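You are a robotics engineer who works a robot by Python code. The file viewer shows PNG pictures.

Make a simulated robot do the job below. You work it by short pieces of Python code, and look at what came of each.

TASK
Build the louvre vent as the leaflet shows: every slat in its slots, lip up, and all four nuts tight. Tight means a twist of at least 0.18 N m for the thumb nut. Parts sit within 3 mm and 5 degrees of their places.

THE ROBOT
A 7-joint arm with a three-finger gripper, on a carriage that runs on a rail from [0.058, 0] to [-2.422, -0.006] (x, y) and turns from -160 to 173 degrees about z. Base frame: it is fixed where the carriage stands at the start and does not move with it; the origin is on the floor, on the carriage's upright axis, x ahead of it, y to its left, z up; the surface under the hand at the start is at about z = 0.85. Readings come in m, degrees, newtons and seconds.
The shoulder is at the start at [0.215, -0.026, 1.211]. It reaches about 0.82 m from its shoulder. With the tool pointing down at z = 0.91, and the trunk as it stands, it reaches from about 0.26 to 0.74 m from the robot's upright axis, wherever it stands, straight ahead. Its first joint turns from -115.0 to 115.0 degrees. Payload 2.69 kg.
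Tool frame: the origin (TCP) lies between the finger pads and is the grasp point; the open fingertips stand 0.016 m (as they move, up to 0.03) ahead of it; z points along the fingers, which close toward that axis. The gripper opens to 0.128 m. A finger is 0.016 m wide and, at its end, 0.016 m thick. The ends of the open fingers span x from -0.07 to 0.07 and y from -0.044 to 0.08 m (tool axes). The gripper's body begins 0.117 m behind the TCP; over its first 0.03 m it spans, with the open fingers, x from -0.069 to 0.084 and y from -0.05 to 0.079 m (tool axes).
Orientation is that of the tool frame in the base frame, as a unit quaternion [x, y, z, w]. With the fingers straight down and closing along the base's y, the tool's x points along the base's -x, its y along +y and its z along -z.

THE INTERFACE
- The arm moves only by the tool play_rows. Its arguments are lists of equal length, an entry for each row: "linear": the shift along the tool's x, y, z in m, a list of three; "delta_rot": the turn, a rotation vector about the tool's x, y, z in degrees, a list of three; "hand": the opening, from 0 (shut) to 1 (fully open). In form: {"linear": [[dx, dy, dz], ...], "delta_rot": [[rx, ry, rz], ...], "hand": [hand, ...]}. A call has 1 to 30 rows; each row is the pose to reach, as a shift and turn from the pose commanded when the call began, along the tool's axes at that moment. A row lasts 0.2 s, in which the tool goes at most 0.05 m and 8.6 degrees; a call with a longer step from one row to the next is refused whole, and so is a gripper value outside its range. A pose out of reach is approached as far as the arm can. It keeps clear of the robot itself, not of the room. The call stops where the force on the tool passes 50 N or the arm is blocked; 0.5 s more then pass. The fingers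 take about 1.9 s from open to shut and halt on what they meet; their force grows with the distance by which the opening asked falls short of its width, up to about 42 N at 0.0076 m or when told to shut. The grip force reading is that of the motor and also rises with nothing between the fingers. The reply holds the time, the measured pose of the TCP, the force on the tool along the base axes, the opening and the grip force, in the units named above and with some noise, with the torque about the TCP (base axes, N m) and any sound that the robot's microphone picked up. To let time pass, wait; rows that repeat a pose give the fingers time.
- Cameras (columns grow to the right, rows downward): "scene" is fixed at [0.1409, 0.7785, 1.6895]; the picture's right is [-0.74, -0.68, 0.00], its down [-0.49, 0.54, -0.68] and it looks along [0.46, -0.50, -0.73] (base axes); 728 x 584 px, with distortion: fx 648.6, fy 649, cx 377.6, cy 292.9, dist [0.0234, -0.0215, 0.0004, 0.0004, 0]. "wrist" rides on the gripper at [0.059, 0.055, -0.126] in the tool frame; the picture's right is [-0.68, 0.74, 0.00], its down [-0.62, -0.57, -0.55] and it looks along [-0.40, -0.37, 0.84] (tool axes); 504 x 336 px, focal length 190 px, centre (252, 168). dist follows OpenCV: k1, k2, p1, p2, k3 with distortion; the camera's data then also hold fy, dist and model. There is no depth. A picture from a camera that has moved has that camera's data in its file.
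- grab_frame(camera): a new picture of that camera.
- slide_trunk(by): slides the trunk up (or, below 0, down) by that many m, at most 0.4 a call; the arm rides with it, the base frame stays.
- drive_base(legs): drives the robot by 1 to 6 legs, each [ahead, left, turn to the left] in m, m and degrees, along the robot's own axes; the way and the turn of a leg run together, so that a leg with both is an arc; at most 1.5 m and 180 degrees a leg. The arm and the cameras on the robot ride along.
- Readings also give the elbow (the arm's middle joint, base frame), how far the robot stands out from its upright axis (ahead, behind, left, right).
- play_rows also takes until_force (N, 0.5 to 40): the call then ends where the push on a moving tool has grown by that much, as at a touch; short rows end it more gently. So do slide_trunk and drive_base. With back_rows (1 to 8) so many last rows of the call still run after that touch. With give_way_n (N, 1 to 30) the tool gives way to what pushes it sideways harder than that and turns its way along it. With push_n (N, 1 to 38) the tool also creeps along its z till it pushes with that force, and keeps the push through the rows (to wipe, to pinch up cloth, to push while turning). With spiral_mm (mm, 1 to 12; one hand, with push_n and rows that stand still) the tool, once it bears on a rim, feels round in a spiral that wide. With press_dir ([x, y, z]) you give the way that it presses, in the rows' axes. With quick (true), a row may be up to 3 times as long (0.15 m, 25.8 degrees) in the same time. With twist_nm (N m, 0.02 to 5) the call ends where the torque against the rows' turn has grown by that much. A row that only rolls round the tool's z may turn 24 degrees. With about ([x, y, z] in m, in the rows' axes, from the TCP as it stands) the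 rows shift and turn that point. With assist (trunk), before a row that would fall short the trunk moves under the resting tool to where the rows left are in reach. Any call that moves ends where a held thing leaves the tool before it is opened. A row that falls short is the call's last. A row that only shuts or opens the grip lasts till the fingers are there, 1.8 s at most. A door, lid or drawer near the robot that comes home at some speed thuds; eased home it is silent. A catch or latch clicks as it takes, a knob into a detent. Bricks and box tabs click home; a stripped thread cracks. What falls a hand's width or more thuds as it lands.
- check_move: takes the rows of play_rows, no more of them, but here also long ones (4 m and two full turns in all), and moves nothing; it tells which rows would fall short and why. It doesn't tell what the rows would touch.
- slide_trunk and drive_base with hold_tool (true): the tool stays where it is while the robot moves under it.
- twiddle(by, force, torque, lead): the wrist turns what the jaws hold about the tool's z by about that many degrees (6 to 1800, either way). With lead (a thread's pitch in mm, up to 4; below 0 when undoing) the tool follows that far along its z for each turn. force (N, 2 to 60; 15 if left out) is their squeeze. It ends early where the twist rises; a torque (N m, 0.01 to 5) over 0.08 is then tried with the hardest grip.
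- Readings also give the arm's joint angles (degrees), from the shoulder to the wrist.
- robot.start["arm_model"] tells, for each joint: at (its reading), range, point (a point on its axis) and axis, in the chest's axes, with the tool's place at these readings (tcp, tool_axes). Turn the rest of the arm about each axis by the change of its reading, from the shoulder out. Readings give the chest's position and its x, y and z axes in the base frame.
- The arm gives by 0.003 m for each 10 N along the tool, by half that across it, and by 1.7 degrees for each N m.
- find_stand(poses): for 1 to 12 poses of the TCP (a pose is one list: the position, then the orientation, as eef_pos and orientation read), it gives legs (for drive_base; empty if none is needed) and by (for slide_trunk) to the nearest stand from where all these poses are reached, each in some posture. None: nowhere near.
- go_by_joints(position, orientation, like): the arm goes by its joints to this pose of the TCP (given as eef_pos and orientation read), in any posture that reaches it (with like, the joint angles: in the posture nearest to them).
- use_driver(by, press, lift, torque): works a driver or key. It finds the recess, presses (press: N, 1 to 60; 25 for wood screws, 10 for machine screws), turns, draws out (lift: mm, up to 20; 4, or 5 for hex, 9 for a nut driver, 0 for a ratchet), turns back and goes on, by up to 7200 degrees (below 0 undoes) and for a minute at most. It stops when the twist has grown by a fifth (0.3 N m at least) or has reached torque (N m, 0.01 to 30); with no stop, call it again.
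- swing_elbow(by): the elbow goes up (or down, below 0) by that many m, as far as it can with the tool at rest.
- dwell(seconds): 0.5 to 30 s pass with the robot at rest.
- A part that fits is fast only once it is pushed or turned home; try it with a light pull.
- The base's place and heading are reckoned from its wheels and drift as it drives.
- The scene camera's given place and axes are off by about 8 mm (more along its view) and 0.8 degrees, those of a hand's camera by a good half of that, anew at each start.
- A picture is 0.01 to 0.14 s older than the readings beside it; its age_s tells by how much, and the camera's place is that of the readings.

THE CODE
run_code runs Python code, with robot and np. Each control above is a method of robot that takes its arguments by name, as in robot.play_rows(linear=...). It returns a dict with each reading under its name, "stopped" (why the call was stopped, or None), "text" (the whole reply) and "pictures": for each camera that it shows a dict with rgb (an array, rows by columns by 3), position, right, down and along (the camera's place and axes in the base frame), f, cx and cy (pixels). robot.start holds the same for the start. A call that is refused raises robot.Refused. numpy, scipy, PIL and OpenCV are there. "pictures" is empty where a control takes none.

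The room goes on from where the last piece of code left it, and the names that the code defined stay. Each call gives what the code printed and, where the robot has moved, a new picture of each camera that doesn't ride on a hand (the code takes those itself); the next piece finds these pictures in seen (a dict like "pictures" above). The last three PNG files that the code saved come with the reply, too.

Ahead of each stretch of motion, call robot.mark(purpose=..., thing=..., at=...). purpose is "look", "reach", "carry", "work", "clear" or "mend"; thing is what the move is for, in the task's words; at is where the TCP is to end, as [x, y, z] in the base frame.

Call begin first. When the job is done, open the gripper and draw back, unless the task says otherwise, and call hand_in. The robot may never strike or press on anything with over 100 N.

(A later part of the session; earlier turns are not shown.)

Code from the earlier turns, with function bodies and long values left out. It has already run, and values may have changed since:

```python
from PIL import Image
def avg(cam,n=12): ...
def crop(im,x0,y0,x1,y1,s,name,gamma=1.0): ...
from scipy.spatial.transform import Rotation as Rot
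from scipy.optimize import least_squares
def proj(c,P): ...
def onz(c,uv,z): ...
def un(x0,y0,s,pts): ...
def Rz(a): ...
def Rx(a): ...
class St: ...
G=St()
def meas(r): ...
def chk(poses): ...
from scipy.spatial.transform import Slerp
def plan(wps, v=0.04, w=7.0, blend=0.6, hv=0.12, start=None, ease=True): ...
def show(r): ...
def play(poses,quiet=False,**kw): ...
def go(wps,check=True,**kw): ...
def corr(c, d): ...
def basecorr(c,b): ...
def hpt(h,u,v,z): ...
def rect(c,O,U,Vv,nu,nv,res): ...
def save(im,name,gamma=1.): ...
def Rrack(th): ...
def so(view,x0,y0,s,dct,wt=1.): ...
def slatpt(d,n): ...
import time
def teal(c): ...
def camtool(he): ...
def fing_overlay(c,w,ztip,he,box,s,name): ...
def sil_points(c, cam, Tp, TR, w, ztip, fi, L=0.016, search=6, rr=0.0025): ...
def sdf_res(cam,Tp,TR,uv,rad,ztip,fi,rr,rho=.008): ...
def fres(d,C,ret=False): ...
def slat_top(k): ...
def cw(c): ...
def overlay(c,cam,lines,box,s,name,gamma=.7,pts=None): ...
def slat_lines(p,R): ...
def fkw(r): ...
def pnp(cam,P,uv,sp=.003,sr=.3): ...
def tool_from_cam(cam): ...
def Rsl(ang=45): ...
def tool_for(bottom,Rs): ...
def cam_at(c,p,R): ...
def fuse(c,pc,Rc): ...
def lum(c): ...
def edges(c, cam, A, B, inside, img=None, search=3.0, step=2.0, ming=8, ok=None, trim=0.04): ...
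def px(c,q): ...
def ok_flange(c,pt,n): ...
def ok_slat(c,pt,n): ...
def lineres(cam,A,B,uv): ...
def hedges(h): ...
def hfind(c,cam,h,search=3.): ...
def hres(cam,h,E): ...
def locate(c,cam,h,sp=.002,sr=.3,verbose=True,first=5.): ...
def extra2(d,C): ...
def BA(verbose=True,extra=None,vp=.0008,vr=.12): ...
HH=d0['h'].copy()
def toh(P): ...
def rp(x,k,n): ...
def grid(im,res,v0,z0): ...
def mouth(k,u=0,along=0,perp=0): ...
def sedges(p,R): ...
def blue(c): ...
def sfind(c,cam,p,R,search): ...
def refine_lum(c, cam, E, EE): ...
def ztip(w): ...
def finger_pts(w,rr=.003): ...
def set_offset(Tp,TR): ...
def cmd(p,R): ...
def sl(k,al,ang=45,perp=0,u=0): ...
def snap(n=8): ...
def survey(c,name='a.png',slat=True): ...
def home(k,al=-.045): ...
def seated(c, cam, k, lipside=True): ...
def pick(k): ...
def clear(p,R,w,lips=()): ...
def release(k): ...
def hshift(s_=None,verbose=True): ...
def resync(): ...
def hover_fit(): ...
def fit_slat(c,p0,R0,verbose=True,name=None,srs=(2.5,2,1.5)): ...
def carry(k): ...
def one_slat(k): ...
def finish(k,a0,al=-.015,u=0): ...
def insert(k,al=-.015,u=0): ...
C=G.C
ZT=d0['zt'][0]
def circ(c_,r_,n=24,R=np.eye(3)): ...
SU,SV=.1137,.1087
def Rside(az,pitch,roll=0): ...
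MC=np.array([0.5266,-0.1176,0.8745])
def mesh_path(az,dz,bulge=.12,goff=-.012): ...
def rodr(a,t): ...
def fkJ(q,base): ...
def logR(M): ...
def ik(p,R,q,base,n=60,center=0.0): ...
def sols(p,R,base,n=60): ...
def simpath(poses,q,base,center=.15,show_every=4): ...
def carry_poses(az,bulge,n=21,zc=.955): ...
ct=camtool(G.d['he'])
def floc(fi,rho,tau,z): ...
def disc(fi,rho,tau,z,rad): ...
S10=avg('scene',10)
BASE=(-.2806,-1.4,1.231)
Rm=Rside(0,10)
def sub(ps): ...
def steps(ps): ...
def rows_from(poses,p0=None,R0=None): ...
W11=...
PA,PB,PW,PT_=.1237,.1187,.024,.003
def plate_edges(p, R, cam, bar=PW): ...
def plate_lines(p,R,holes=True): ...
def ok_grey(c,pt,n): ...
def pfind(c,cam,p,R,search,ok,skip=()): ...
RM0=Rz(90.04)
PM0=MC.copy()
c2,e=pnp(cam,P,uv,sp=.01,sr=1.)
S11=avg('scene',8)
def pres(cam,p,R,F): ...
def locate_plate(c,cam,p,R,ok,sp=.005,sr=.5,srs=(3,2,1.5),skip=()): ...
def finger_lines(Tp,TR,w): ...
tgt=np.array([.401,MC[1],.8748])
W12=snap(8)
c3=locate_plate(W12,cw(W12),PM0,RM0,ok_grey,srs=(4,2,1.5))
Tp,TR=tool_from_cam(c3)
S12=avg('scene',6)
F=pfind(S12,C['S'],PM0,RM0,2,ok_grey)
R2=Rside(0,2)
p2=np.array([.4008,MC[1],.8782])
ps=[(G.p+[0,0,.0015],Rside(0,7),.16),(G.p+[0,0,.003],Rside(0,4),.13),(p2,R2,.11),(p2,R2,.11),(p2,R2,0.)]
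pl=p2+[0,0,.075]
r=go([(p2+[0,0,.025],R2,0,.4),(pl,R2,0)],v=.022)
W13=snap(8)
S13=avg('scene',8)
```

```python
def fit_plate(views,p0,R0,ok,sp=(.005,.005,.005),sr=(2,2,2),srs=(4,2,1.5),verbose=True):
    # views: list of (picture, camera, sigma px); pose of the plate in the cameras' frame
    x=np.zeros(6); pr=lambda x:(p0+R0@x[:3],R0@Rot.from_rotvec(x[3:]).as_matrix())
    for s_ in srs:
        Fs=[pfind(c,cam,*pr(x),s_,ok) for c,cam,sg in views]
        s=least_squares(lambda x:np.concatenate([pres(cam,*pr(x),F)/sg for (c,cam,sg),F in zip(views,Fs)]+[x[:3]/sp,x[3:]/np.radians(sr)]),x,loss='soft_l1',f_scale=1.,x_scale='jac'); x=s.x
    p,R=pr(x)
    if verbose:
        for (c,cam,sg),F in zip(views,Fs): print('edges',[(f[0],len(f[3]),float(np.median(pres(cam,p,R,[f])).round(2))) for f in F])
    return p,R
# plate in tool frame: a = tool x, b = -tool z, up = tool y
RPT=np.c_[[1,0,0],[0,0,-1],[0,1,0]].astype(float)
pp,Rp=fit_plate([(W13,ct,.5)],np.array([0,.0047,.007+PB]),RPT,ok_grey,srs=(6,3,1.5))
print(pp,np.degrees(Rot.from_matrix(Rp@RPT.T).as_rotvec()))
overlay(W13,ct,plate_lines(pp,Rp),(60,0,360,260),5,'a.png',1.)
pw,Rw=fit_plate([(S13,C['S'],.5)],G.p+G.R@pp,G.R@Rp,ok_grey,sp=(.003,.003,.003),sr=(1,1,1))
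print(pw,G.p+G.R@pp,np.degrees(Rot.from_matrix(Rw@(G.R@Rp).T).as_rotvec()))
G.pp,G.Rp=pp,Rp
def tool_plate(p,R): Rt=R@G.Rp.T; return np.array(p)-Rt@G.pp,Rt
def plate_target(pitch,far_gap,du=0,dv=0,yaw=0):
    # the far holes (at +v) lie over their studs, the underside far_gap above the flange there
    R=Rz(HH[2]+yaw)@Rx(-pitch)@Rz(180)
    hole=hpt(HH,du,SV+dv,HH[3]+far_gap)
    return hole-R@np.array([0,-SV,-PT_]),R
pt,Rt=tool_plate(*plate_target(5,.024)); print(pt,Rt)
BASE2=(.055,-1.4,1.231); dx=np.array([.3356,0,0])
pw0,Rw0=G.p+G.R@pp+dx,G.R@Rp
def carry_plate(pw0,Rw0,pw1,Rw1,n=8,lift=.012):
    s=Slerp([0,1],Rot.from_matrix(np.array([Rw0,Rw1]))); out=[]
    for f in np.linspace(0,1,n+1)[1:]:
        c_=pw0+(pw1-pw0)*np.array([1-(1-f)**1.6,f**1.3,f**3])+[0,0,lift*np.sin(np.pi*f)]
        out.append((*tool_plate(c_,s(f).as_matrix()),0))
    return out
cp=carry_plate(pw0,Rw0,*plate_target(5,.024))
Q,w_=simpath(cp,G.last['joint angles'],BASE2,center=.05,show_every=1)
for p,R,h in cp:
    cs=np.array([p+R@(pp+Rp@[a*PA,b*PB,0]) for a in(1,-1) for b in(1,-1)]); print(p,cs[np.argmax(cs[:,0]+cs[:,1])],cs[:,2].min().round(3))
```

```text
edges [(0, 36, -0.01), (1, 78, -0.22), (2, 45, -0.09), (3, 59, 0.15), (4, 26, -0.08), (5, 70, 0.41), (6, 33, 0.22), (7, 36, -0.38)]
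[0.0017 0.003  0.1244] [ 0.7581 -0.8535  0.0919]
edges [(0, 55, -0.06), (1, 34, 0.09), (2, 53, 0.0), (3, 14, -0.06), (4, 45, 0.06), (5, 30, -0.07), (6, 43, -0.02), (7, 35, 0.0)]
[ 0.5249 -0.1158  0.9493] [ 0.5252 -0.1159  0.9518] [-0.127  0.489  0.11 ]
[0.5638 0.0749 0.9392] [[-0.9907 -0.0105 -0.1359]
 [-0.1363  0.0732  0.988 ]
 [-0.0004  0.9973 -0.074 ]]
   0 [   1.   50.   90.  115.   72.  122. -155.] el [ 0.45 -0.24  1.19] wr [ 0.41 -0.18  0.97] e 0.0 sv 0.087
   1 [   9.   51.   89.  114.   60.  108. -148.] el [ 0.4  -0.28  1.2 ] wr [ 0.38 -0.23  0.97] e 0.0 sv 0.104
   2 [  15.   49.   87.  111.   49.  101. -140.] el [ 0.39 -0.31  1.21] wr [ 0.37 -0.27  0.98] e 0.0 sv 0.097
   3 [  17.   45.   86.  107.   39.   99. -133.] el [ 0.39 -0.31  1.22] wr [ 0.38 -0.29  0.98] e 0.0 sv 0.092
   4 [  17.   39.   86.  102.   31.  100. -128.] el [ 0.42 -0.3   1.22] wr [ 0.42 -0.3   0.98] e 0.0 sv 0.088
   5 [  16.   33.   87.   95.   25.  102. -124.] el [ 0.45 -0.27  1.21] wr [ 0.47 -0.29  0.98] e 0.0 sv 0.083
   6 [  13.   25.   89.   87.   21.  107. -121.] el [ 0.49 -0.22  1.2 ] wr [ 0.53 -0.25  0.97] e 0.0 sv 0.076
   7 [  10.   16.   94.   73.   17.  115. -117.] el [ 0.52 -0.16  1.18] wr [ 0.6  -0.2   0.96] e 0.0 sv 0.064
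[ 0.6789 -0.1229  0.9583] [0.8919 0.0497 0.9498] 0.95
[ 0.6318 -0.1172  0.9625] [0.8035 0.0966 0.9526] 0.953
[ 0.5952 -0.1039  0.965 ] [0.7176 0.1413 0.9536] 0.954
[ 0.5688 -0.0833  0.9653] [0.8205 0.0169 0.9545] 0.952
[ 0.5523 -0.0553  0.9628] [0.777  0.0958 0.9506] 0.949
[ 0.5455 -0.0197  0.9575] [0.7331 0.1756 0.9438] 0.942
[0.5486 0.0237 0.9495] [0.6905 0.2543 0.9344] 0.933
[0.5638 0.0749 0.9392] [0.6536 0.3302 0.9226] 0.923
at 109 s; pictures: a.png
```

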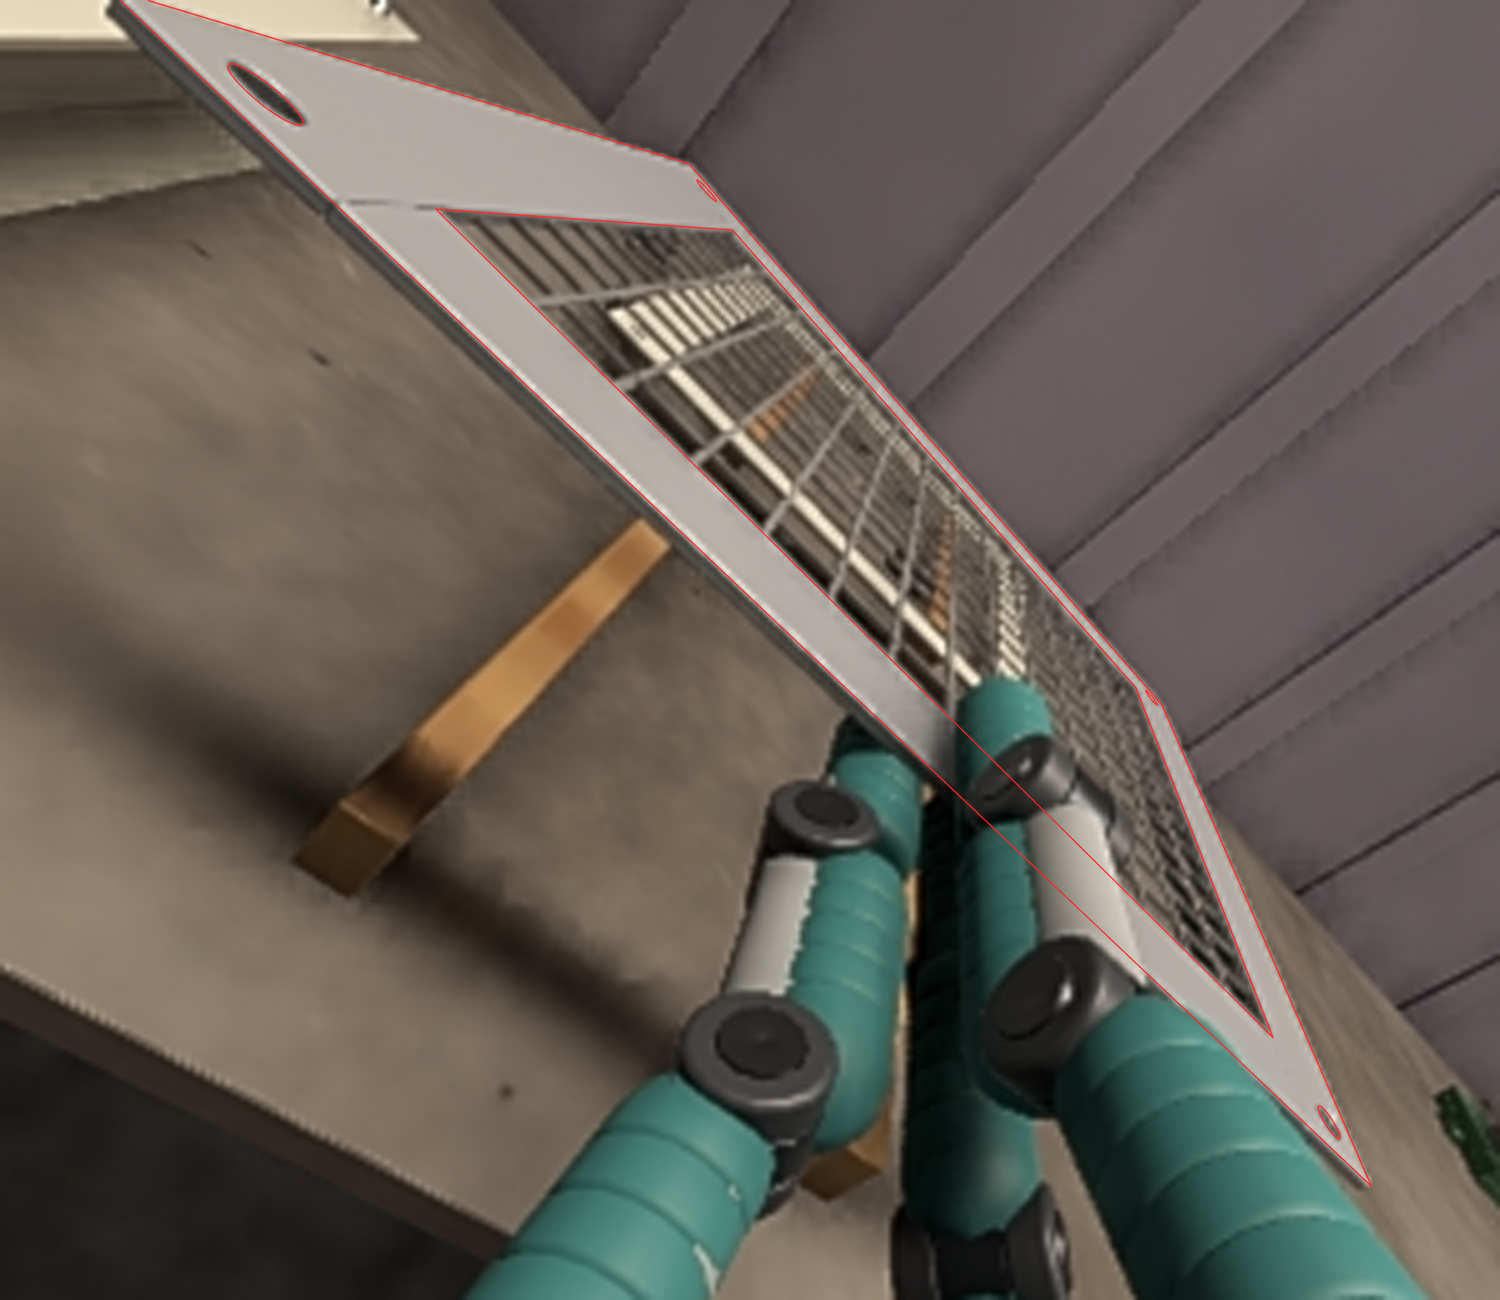

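```python
pw0,Rw0=G.p+G.R@G.pp,G.R@G.Rp
pw1,Rw1=plate_target(5,.024)
s_=Slerp([0,1],Rot.from_matrix(np.array([Rw0,Rw1])))
def mid(f): 
    c_=pw0+(pw1-pw0)*f; c_[2]=.952; return tool_plate(c_,s_(f).as_matrix())
wps=[(*mid(f),0) for f in (.17,.34,.5)]
ps=plan(wps,v=.025,w=5); print(len(ps),chk(ps))
Q,w_=simpath(ps,G.last['joint angles'],BASE,center=.05)
q=Q[-1]
for bx in np.linspace(-.28,.055,6):
    q,e,pts,sv=ik(ps[-1][0],ps[-1][1],q,(bx,-1.4,1.231),center=.05); print(bx.round(2),q.round(0),pts[3].round(2),round(sv,3),e.round(4))
robot.mark(purpose='carry',thing='mesh',at=ps[-1][0].tolist())
r=play(ps)
r=robot.drive_base(legs=[[0.338,0,0]],hold_tool=True); G.last=r; show(r); print(r['robot x, y, heading'],r['chest position'])
print(meas(r)[0]-G.p)
```

```text
11 every row is in reach
   0 [  -8.   44.   90.  110.   91.  131. -151.] el [ 0.16 -0.16  1.19] wr [ 0.12 -0.13  0.96] e 0.0 sv 0.08
   4 [  -3.   44.   89.   97.   80.  110. -131.] el [ 0.15 -0.19  1.2 ] wr [ 0.16 -0.2   0.97] e 0.0 sv 0.099
   8 [   4.   32.   92.   73.   67.  102. -107.] el [ 0.16 -0.19  1.19] wr [ 0.24 -0.25  0.97] e 0.0 sv 0.073
   10 [  8.  26.  96.  60.  62. 102. -98.] el [ 0.16 -0.19  1.17] wr [ 0.27 -0.26  0.97] e 0.0 sv 0.058
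-0.28 [  8.  26.  96.  60.  62. 102. -98.] [ 0.17 -0.19  1.17] 0.058 0.0
-0.21 [   5.   36.   90.   79.   55.  106. -114.] [ 0.21 -0.21  1.19] 0.078 0.0
-0.15 [   6.   44.   88.   94.   48.  105. -125.] [ 0.25 -0.24  1.2 ] 0.088 0.0
-0.08 [   8.   51.   88.  104.   41.  100. -133.] [ 0.28 -0.28  1.21] 0.092 0.0
-0.01 [  13.   59.   89.  112.   34.   91. -136.] [ 0.29 -0.31  1.2 ] 0.093 0.0
0.06 [  20.   66.   91.  118.   26.   79. -134.] [ 0.27 -0.35  1.19] 0.092 0.0
t 111.9 p [0.4558, -0.0553, 0.9532] F [-0.8, 0.3, -1.7] T [-0.2, 0.18, -0.02] w 0.0091 gf 41.7 q [15.2, 16.0, 94.5, 62.8, 65.4, 100.3, -99.1] stop None
   | joints allow a turn about the tool's z of: [270.0, -100.0]
   err mm [ 1.1 -1.4 -2.6] deg [-0.54  0.34  0.1 ]
t 118.9 p [0.4531, -0.0546, 0.9536] F [-0.3, 0.8, -1.4] T [-0.2, 0.16, 0.02] w 0.0091 gf 41.9 q [38.8, 36.6, 94.5, 123.3, 39.6, 78.1, -145.3] stop None
[0.0472, -0.0042, -1.7] [0.0531, 0.0005, 1.2323]
[-0.0016 -0.0007 -0.0022]
at 119 s; pictures: scene
```

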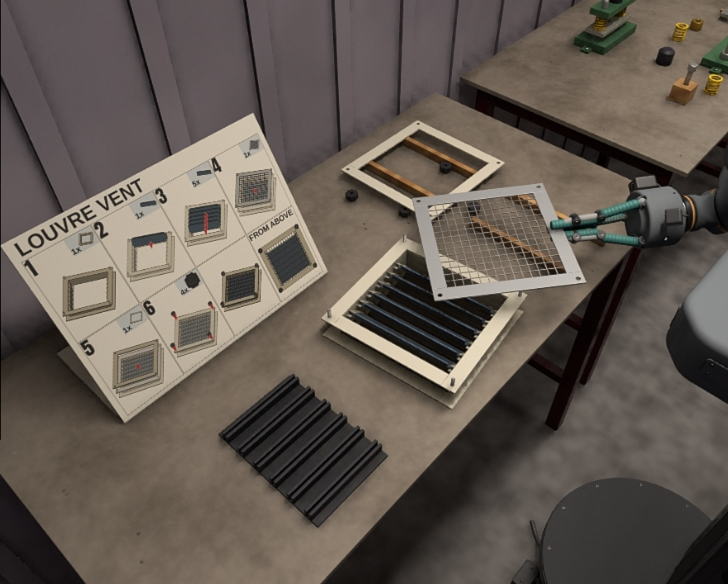

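```python
def plate_survey(ok=ok_grey,name=None):
    time.sleep(.3); w=snap(6); s=avg('scene',8)
    pp,Rp=fit_plate([(w,ct,.5)],G.pp,G.Rp,ok,sp=(.002,.002,.001),sr=(1,1,1),srs=(3,1.5))
    pw,Rw=fit_plate([(s,C['S'],.5)],G.p+G.R@pp,G.R@Rp,ok,sp=(.004,.004,.002),sr=(.6,.6,1),srs=(5,2.5,1.5))
    print('in hand',pp,np.degrees(Rot.from_matrix(Rp@G.Rp.T).as_rotvec()).round(2))
    return pp,Rp,pw,Rw,w,s
def holes(pw,Rw,t=PT_):
    out=[]
    for sa in(1,-1):
        for sb in(1,-1):
            q=toh(pw+Rw@[sa*SU,sb*SV,-t]); e=q-[np.sign(q[0])*SU,np.sign(q[1])*SV,0]; out.append(e)
            print('  hole','+-'[int(q[0]<0)]+'+-'[int(q[1]<0)],(e*1000).round(1))
    return np.array(out)
pp,Rp,pw,Rw,w,s=plate_survey(); G.pp,G.Rp=pp,Rp
Tp,TR=tool_plate(pw,Rw); print('true-cmd',Tp-G.p,np.degrees(Rot.from_matrix(TR@G.R.T).as_rotvec()))
G.p,G.R=Tp,TR
pw1,Rw1=plate_target(5,.0235)
s_=Slerp([0,1],Rot.from_matrix(np.array([Rw,Rw1])))
wps=[]
for f,fz in ((.33,.1),(.66,.35),(.95,.75),(1,1)):
    c_=pw+(pw1-pw)*np.array([f,f,fz]); wps.append((*tool_plate(c_,s_(f).as_matrix()),0,1. if f<1 else .25))
robot.mark(purpose='carry',thing='mesh',at=wps[-1][0].tolist())
r=go(wps,v=.022,w=4.5)
pp,Rp,pw,Rw,w,s=plate_survey(); _=holes(pw,Rw)
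studs=[(circ(hpt(HH,a*SU,b*SV,HH[3]+.017),.0025),(0,255,0)) for a in(1,-1) for b in(1,-1)]
overlay(s,C['S'],plate_lines(pw,Rw)+studs,(310,205,540,415),6,'a.png',1.)
crop(w['f32'],0,0,504,336,3,'b.png',.9)
```

```text
edges [(0, 26, -0.07), (1, 77, -0.18), (2, 34, -0.11), (3, 34, 0.19), (4, 24, -0.04), (5, 57, 0.45), (6, 31, 0.26), (7, 25, -0.39)]
edges [(0, 60, 0.03), (1, 35, 0.09), (2, 45, -0.06), (3, 41, 0.03), (4, 41, -0.02), (5, 34, -0.13), (6, 35, 0.09), (7, 24, 0.01)]
in hand [0.0017 0.0031 0.1242] [-0.04 -0.02  0.07]
true-cmd [-0.0034  0.0015 -0.0004] [0.0488 0.0458 0.0944]
t 122.3 p [0.5629, 0.0733, 0.9348] F [-0.3, 0.1, -1.5] T [-0.28, 0.01, 0.03] w 0.0091 gf 41.5 q [17.0, 5.4, 94.4, 71.4, 20.1, 114.0, -115.6] stop None
   | joints allow a turn about the tool's z of: [280.0, -50.0]
   err mm [-0.9 -1.8 -3.8] deg [-0.28  0.14  0.49]
edges [(0, 43, -0.04), (1, 79, -0.16), (2, 22, -0.17), (3, 52, 0.18), (4, 23, -0.04), (5, 63, 0.3), (6, 25, 0.29), (7, 39, -0.31)]
edges [(0, 57, -0.11), (1, 51, 0.06), (2, 54, -0.04), (3, 66, -0.02), (4, 46, 0.12), (5, 47, -0.13), (6, 43, 0.06), (7, 54, 0.04)]
in hand [0.0018 0.003  0.1242] [ 0.03 -0.   -0.02]
  hole -- [-1.5  1.5 40.6]
  hole -+ [ 0.4  0.6 21.3]
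  hole +- [-1.5 -0.4 41.6]
  hole ++ [ 0.3 -1.3 22.3]
at 122 s; pictures: scene, a.png, b.png
```

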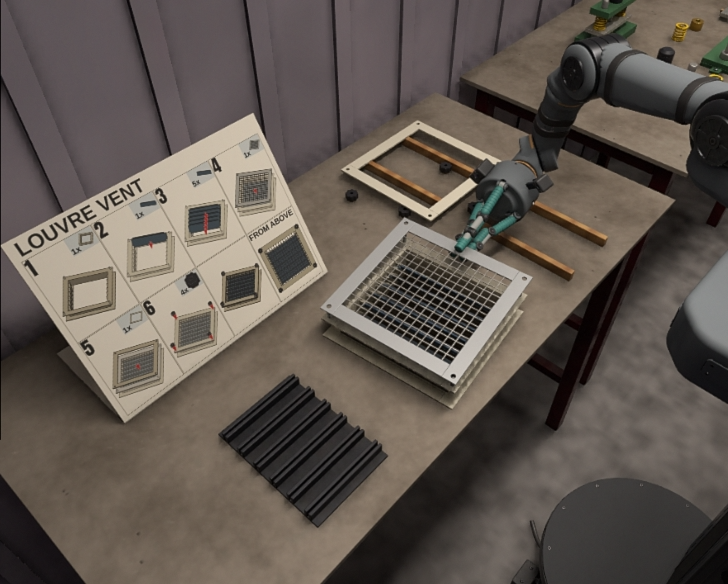

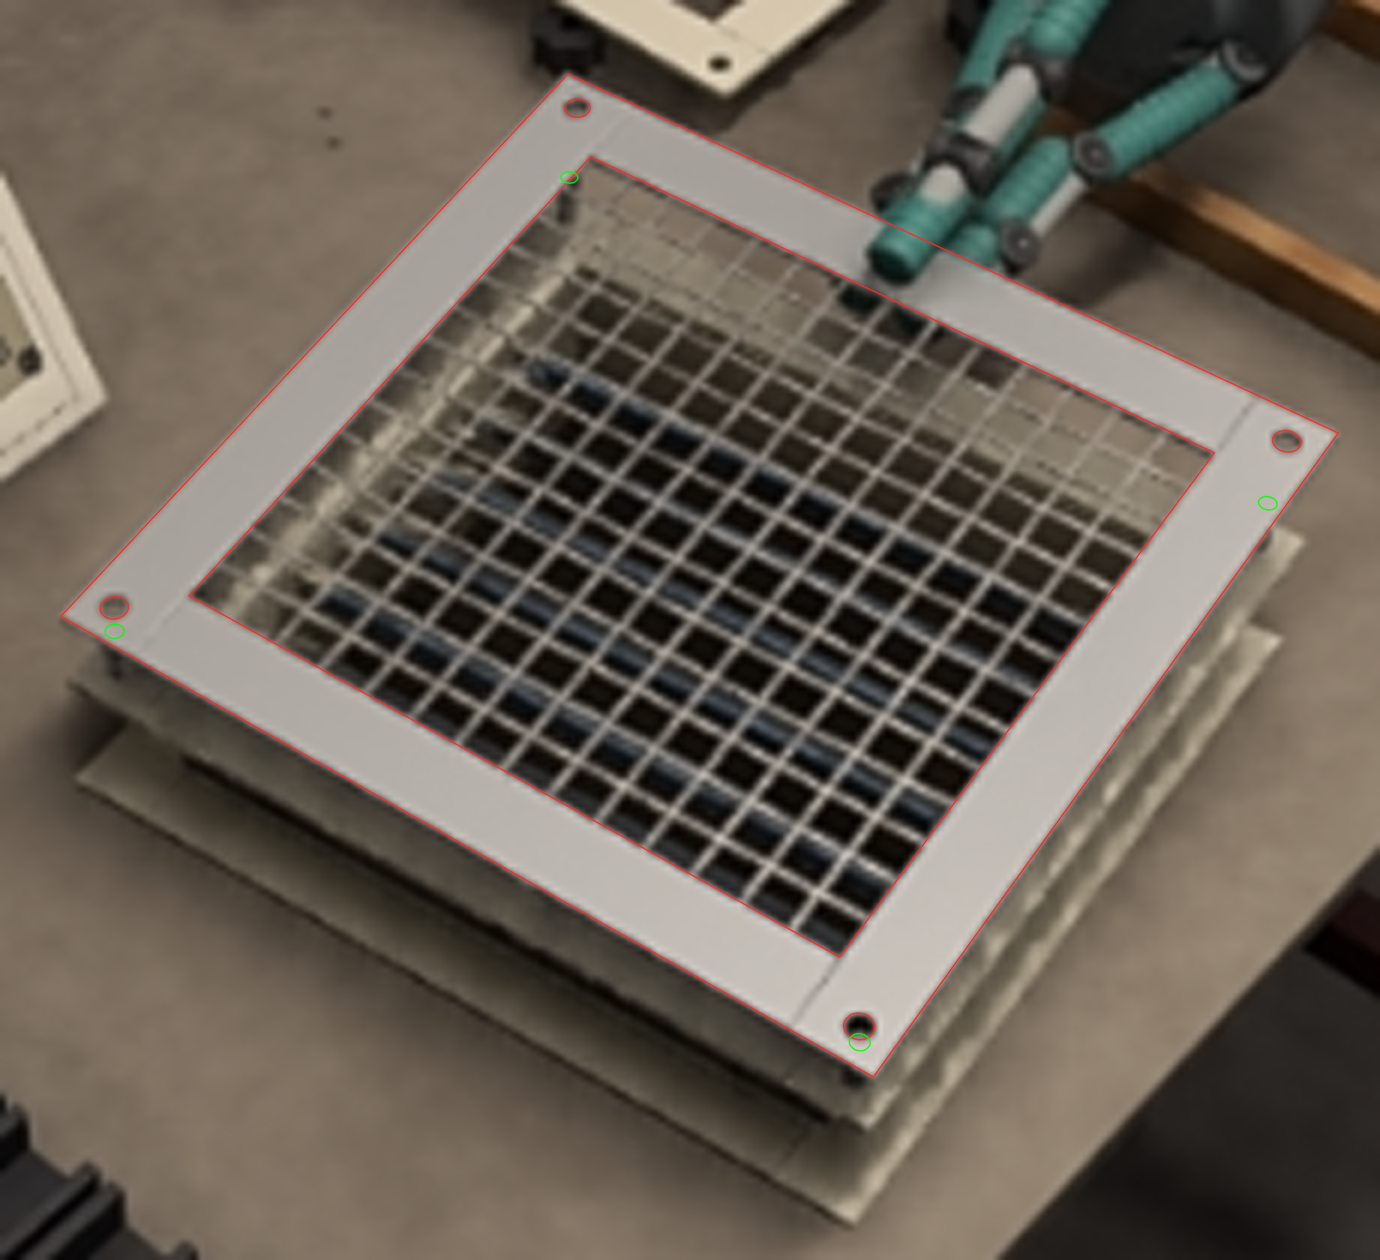

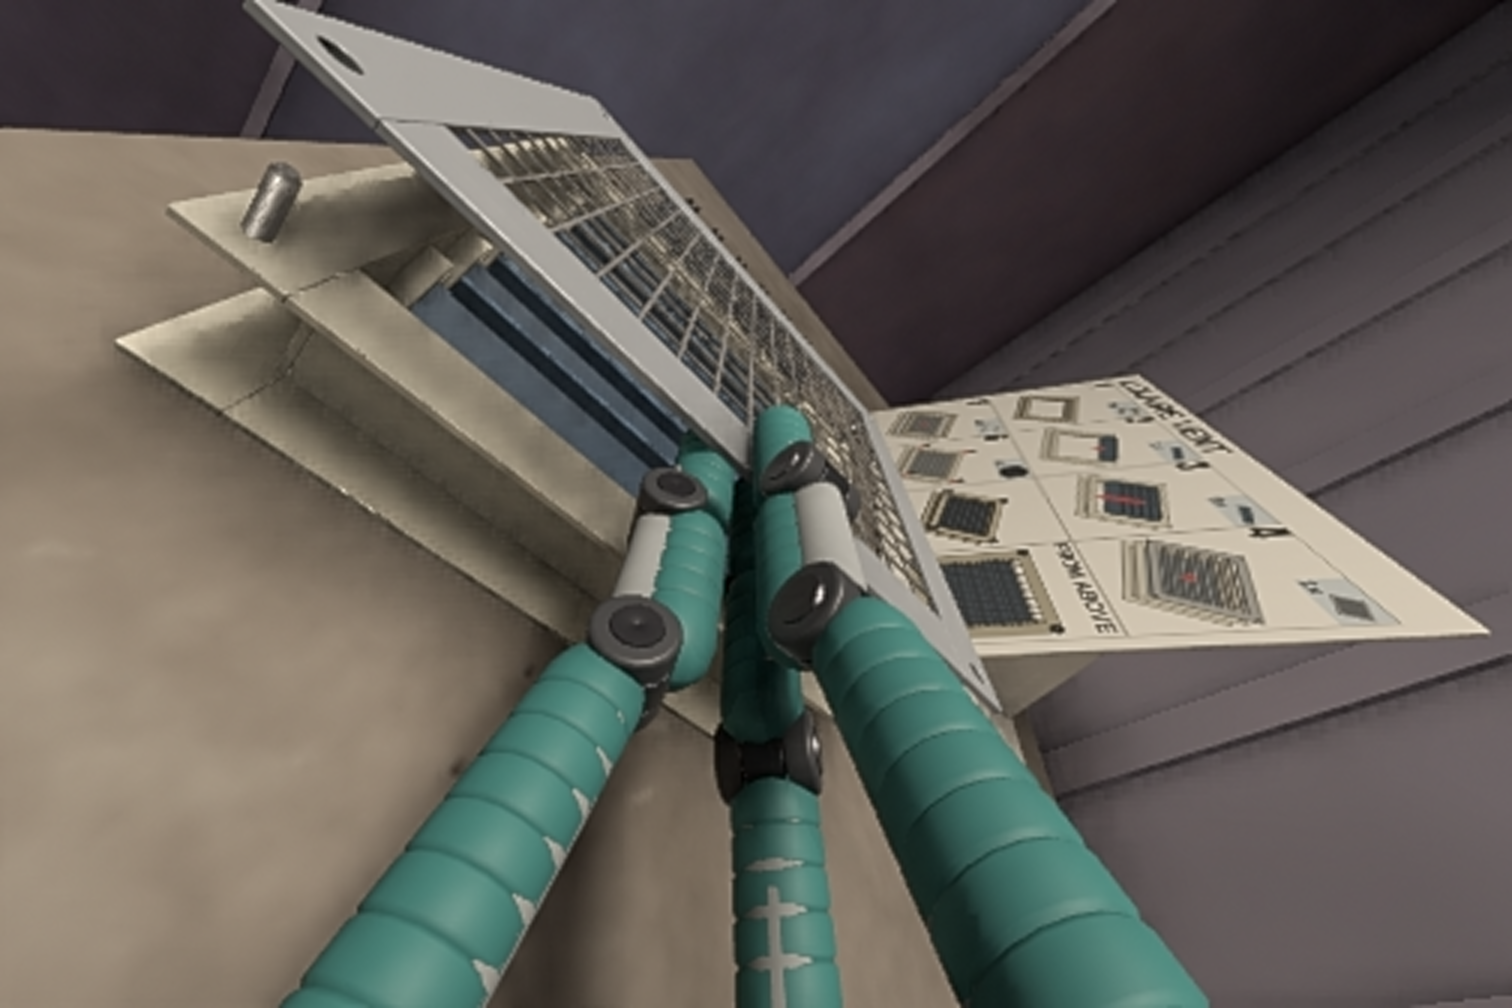

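```python
G.pp,G.Rp=pp,Rp
Tp,TR=tool_plate(pw,Rw)
def cam_of(Tp,TR):
    return dict(position=Tp+TR@ct['position'],right=TR@ct['right'],down=TR@ct['down'],along=TR@ct['along'],f=ct['f'],cx=252.,cy=168.)
def hous_lines():
    L=[]
    for z in (0,-.0425):
        a,b=HH[4],HH[5]; L.append(np.array([hpt(HH,u,v,HH[3]+z) for u,v in ((a,b),(-a,b),(-a,-b),(a,-b),(a,b))]))
    a,b=HH[6],HH[7]; L.append(np.array([hpt(HH,u,v,HH[3]) for u,v in ((a,b),(-a,b),(-a,-b),(a,-b),(a,b))]))
    for a in(1,-1):
        for b in(1,-1): L+=[(circ(hpt(HH,a*SU,b*SV,HH[3]+z),.0026),(0,255,0)) for z in(0,.0165)]
    return L
overlay(w,cam_of(Tp,TR),hous_lines(),(30,0,230,200),7,'a.png',.8)
_=hshift(s)
```

```text
housing shift mm/deg [-0.24 -0.02] 0.12 [0, 0, 19, 10, 25, 0, 0, 6]
at 122 s; pictures: a.png
```

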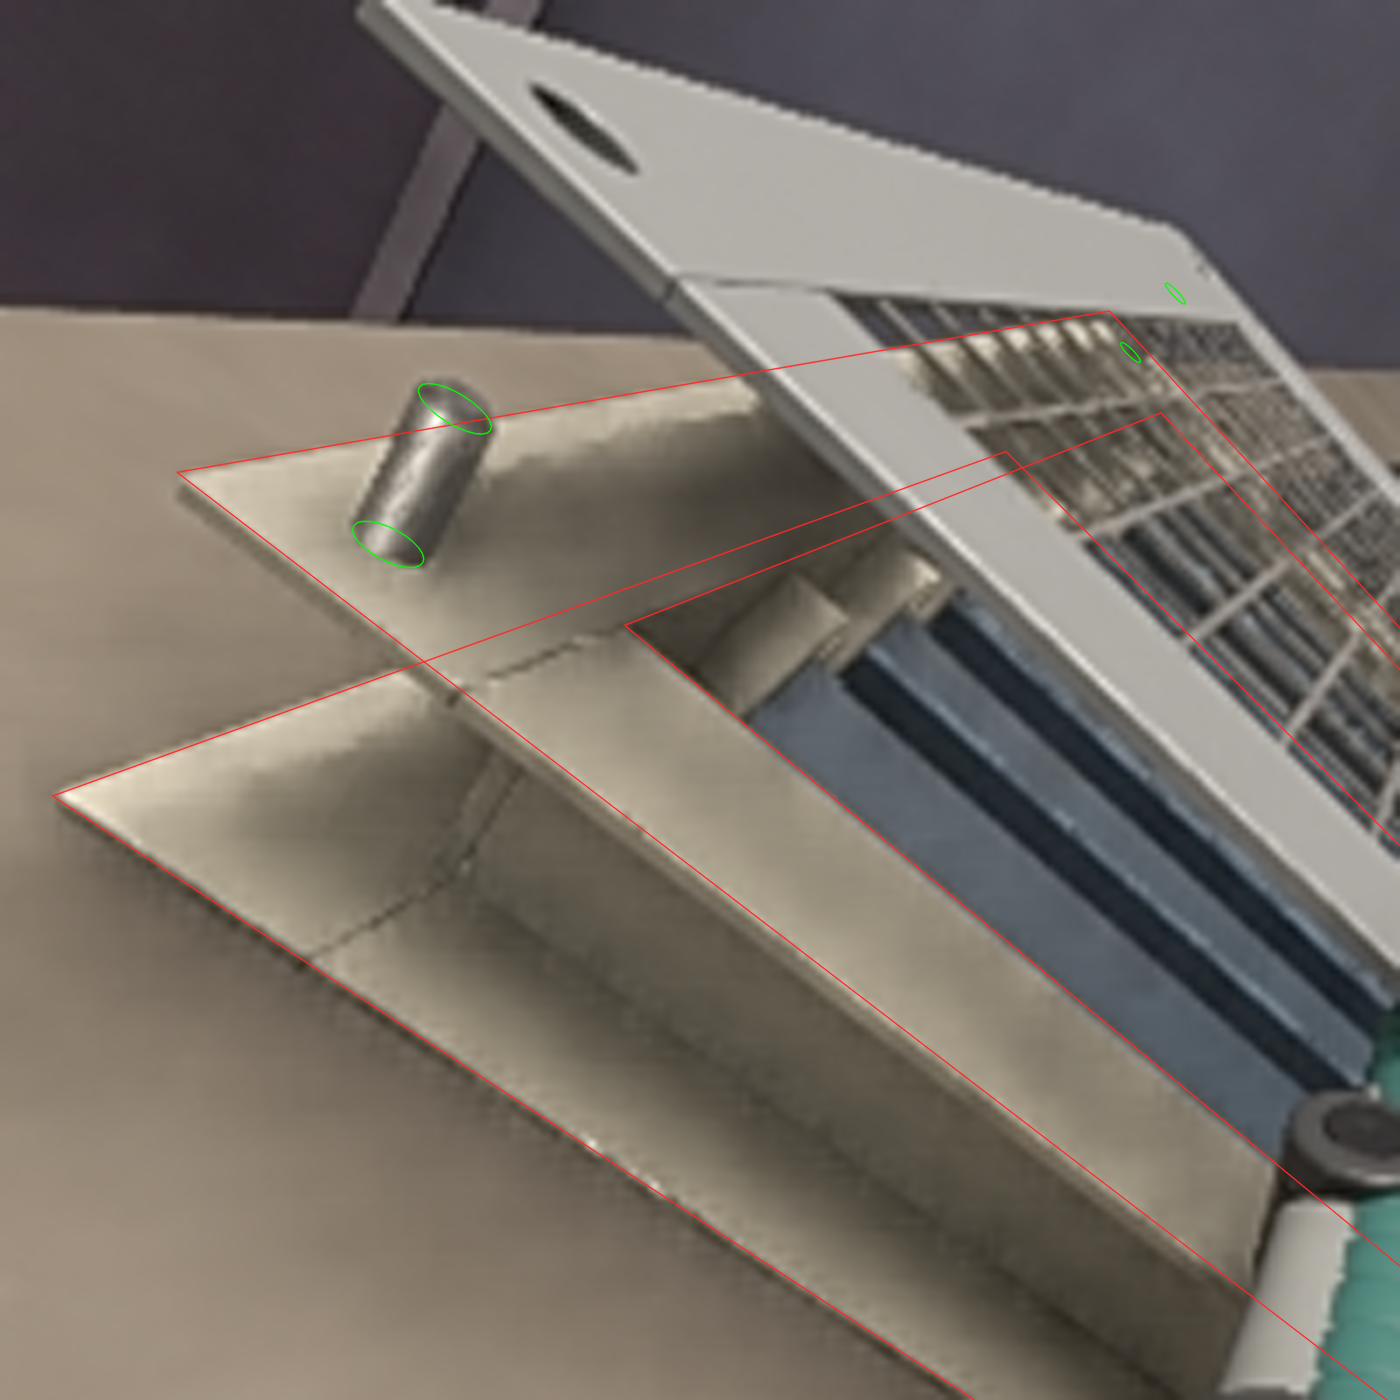

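```python
set_offset(Tp,TR)
def pl_cmd(*a,**k): return cmd(*tool_plate(*plate_target(*a,**k)))
a=pl_cmd(5,.0195); b=pl_cmd(5,.013)
robot.mark(purpose='carry',thing='mesh',at=b[0].tolist())
r=go([(*a,0,.4),(*b,0)],v=.003,w=.6,until_force=4.,blend=.3)
pp,Rp,pw,Rw,w,s=plate_survey(); _=holes(pw,Rw)
def corners(s,cam,lines,name,z=.0165,rad=14,sc=24):
    ims=[]
    for a,b in ((1,1),(-1,1),(1,-1),(-1,-1)):
        u,v=proj(cam,hpt(HH,a*SU,b*SV,HH[3]+z))[0].round().astype(int)
        overlay(s,cam,lines,(u-rad,v-rad,u+rad,v+rad),sc,'tmp_.jpg',1.); ims.append(np.array(Image.open('tmp_.jpg')))
    Image.fromarray(np.vstack([np.hstack(ims[:2]),np.hstack(ims[2:])])).save(name)
corners(s,C['S'],plate_lines(pw,Rw)+studs,'a.png')
```

```text
true-cmd mm [-1.5 -0.5 -1.3] [-0.06 -0.24 -0.47]
t 124.8 p [0.5648, 0.0732, 0.9281] F [0.2, 0.6, -2.7] T [-0.36, -0.09, -0.27] w 0.0091 gf 41.8 q [17.2, 5.0, 96.5, 68.1, 19.7, 115.2, -115.1] stop None
   | joints allow a turn about the tool's z of: [280.0, -60.0]
   err mm [-0.6 -2.4 -1.3] deg [-0.14  0.05 -0.14]
edges [(0, 43, -0.04), (1, 76, -0.19), (2, 18, -0.1), (3, 54, 0.21), (4, 26, -0.02), (5, 63, 0.44), (6, 22, 0.26), (7, 40, -0.33)]
edges [(0, 56, -0.11), (1, 50, 0.08), (2, 53, -0.03), (3, 66, -0.02), (4, 45, 0.13), (5, 47, -0.13), (6, 43, 0.05), (7, 53, 0.04)]
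in hand [0.0019 0.003  0.1243] [ 0.05  0.04 -0.01]
  hole -- [-0.4  0.3 33.4]
  hole -+ [-0.7 -0.5 14.5]
  hole +- [-0.4  0.5 32.6]
  hole ++ [-0.7 -0.3 13.7]
at 125 s; pictures: scene, a.png
```

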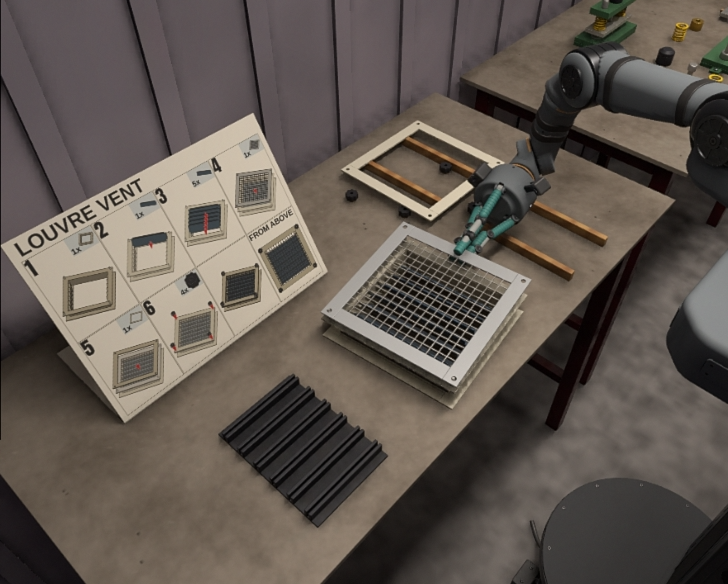

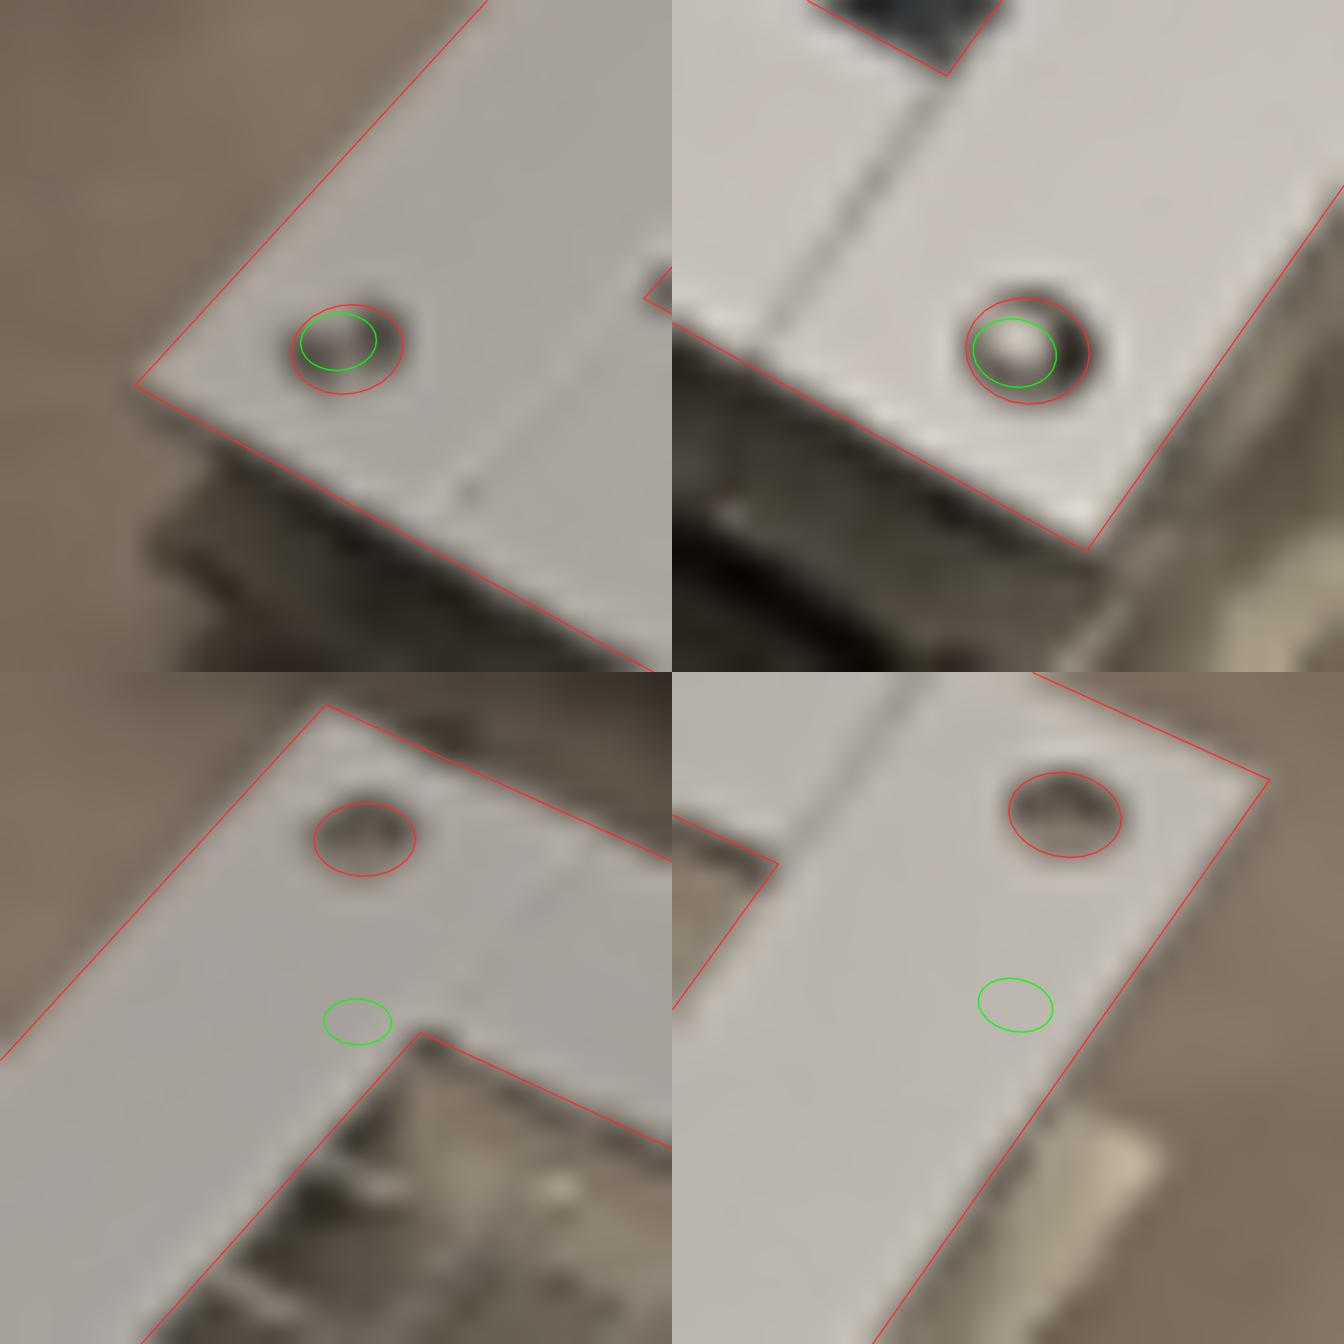

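```python
G.pp,G.Rp=pp,Rp
Tp,TR=tool_plate(pw,Rw); set_offset(Tp,TR)
b=pl_cmd(4.85,.0008,du=0.0003)
Rb=Rz(-0.3)@b[1]
robot.mark(purpose='carry',thing='mesh',at=b[0].tolist())
r=go([(b[0],Rb,0)],v=.003,w=.6,until_force=5.,blend=.3)
pp,Rp,pw,Rw,w,s=plate_survey(); _=holes(pw,Rw)
Tp,TR=tool_plate(pw,Rw)
overlay(w,cam_of(Tp,TR),hous_lines()+plate_lines(pw,Rw),(50,0,150,100),12,'b.png',.8)
corners(s,C['S'],plate_lines(pw,Rw)+studs,'a.png')
print('palm bottom',Tp+TR@[0,-.05,-.125])
```

```text
true-cmd mm [-1.9 -1.  -0.3] [-0.03 -0.02 -0.45]
t 126.5 p [0.5656, 0.0724, 0.9153] F [-0.2, -3.3, -0.5] T [-0.19, -0.09, -0.32] w 0.0091 gf 42.2 q [17.4, 4.5, 100.0, 63.2, 19.3, 116.5, -114.8] stop None
   | joints allow a turn about the tool's z of: [280.0, -60.0]
   err mm [-0.5 -3.7 -0.3] deg [-0.05  0.09  0.38]
edges [(0, 44, -0.04), (1, 77, -0.18), (2, 18, -0.2), (3, 54, 0.18), (4, 25, -0.0), (5, 64, 0.32), (6, 26, 0.33), (7, 27, -0.32)]
edges [(0, 55, -0.1), (1, 50, 0.01), (2, 51, -0.03), (3, 65, 0.04), (4, 44, 0.16), (5, 47, -0.02), (6, 43, 0.03), (7, 53, -0.07)]
in hand [0.0015 0.0033 0.1243] [-0.17 -0.21 -0.11]
  hole -- [ 0.2  0.9 19.6]
  hole -+ [0.2 0.2 2.4]
  hole +- [ 0.2  0.9 19.8]
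  hole ++ [0.2 0.2 2.6]
palm bottom [ 0.5815 -0.0517  0.8739]
at 127 s; pictures: scene, b.png, a.png
```

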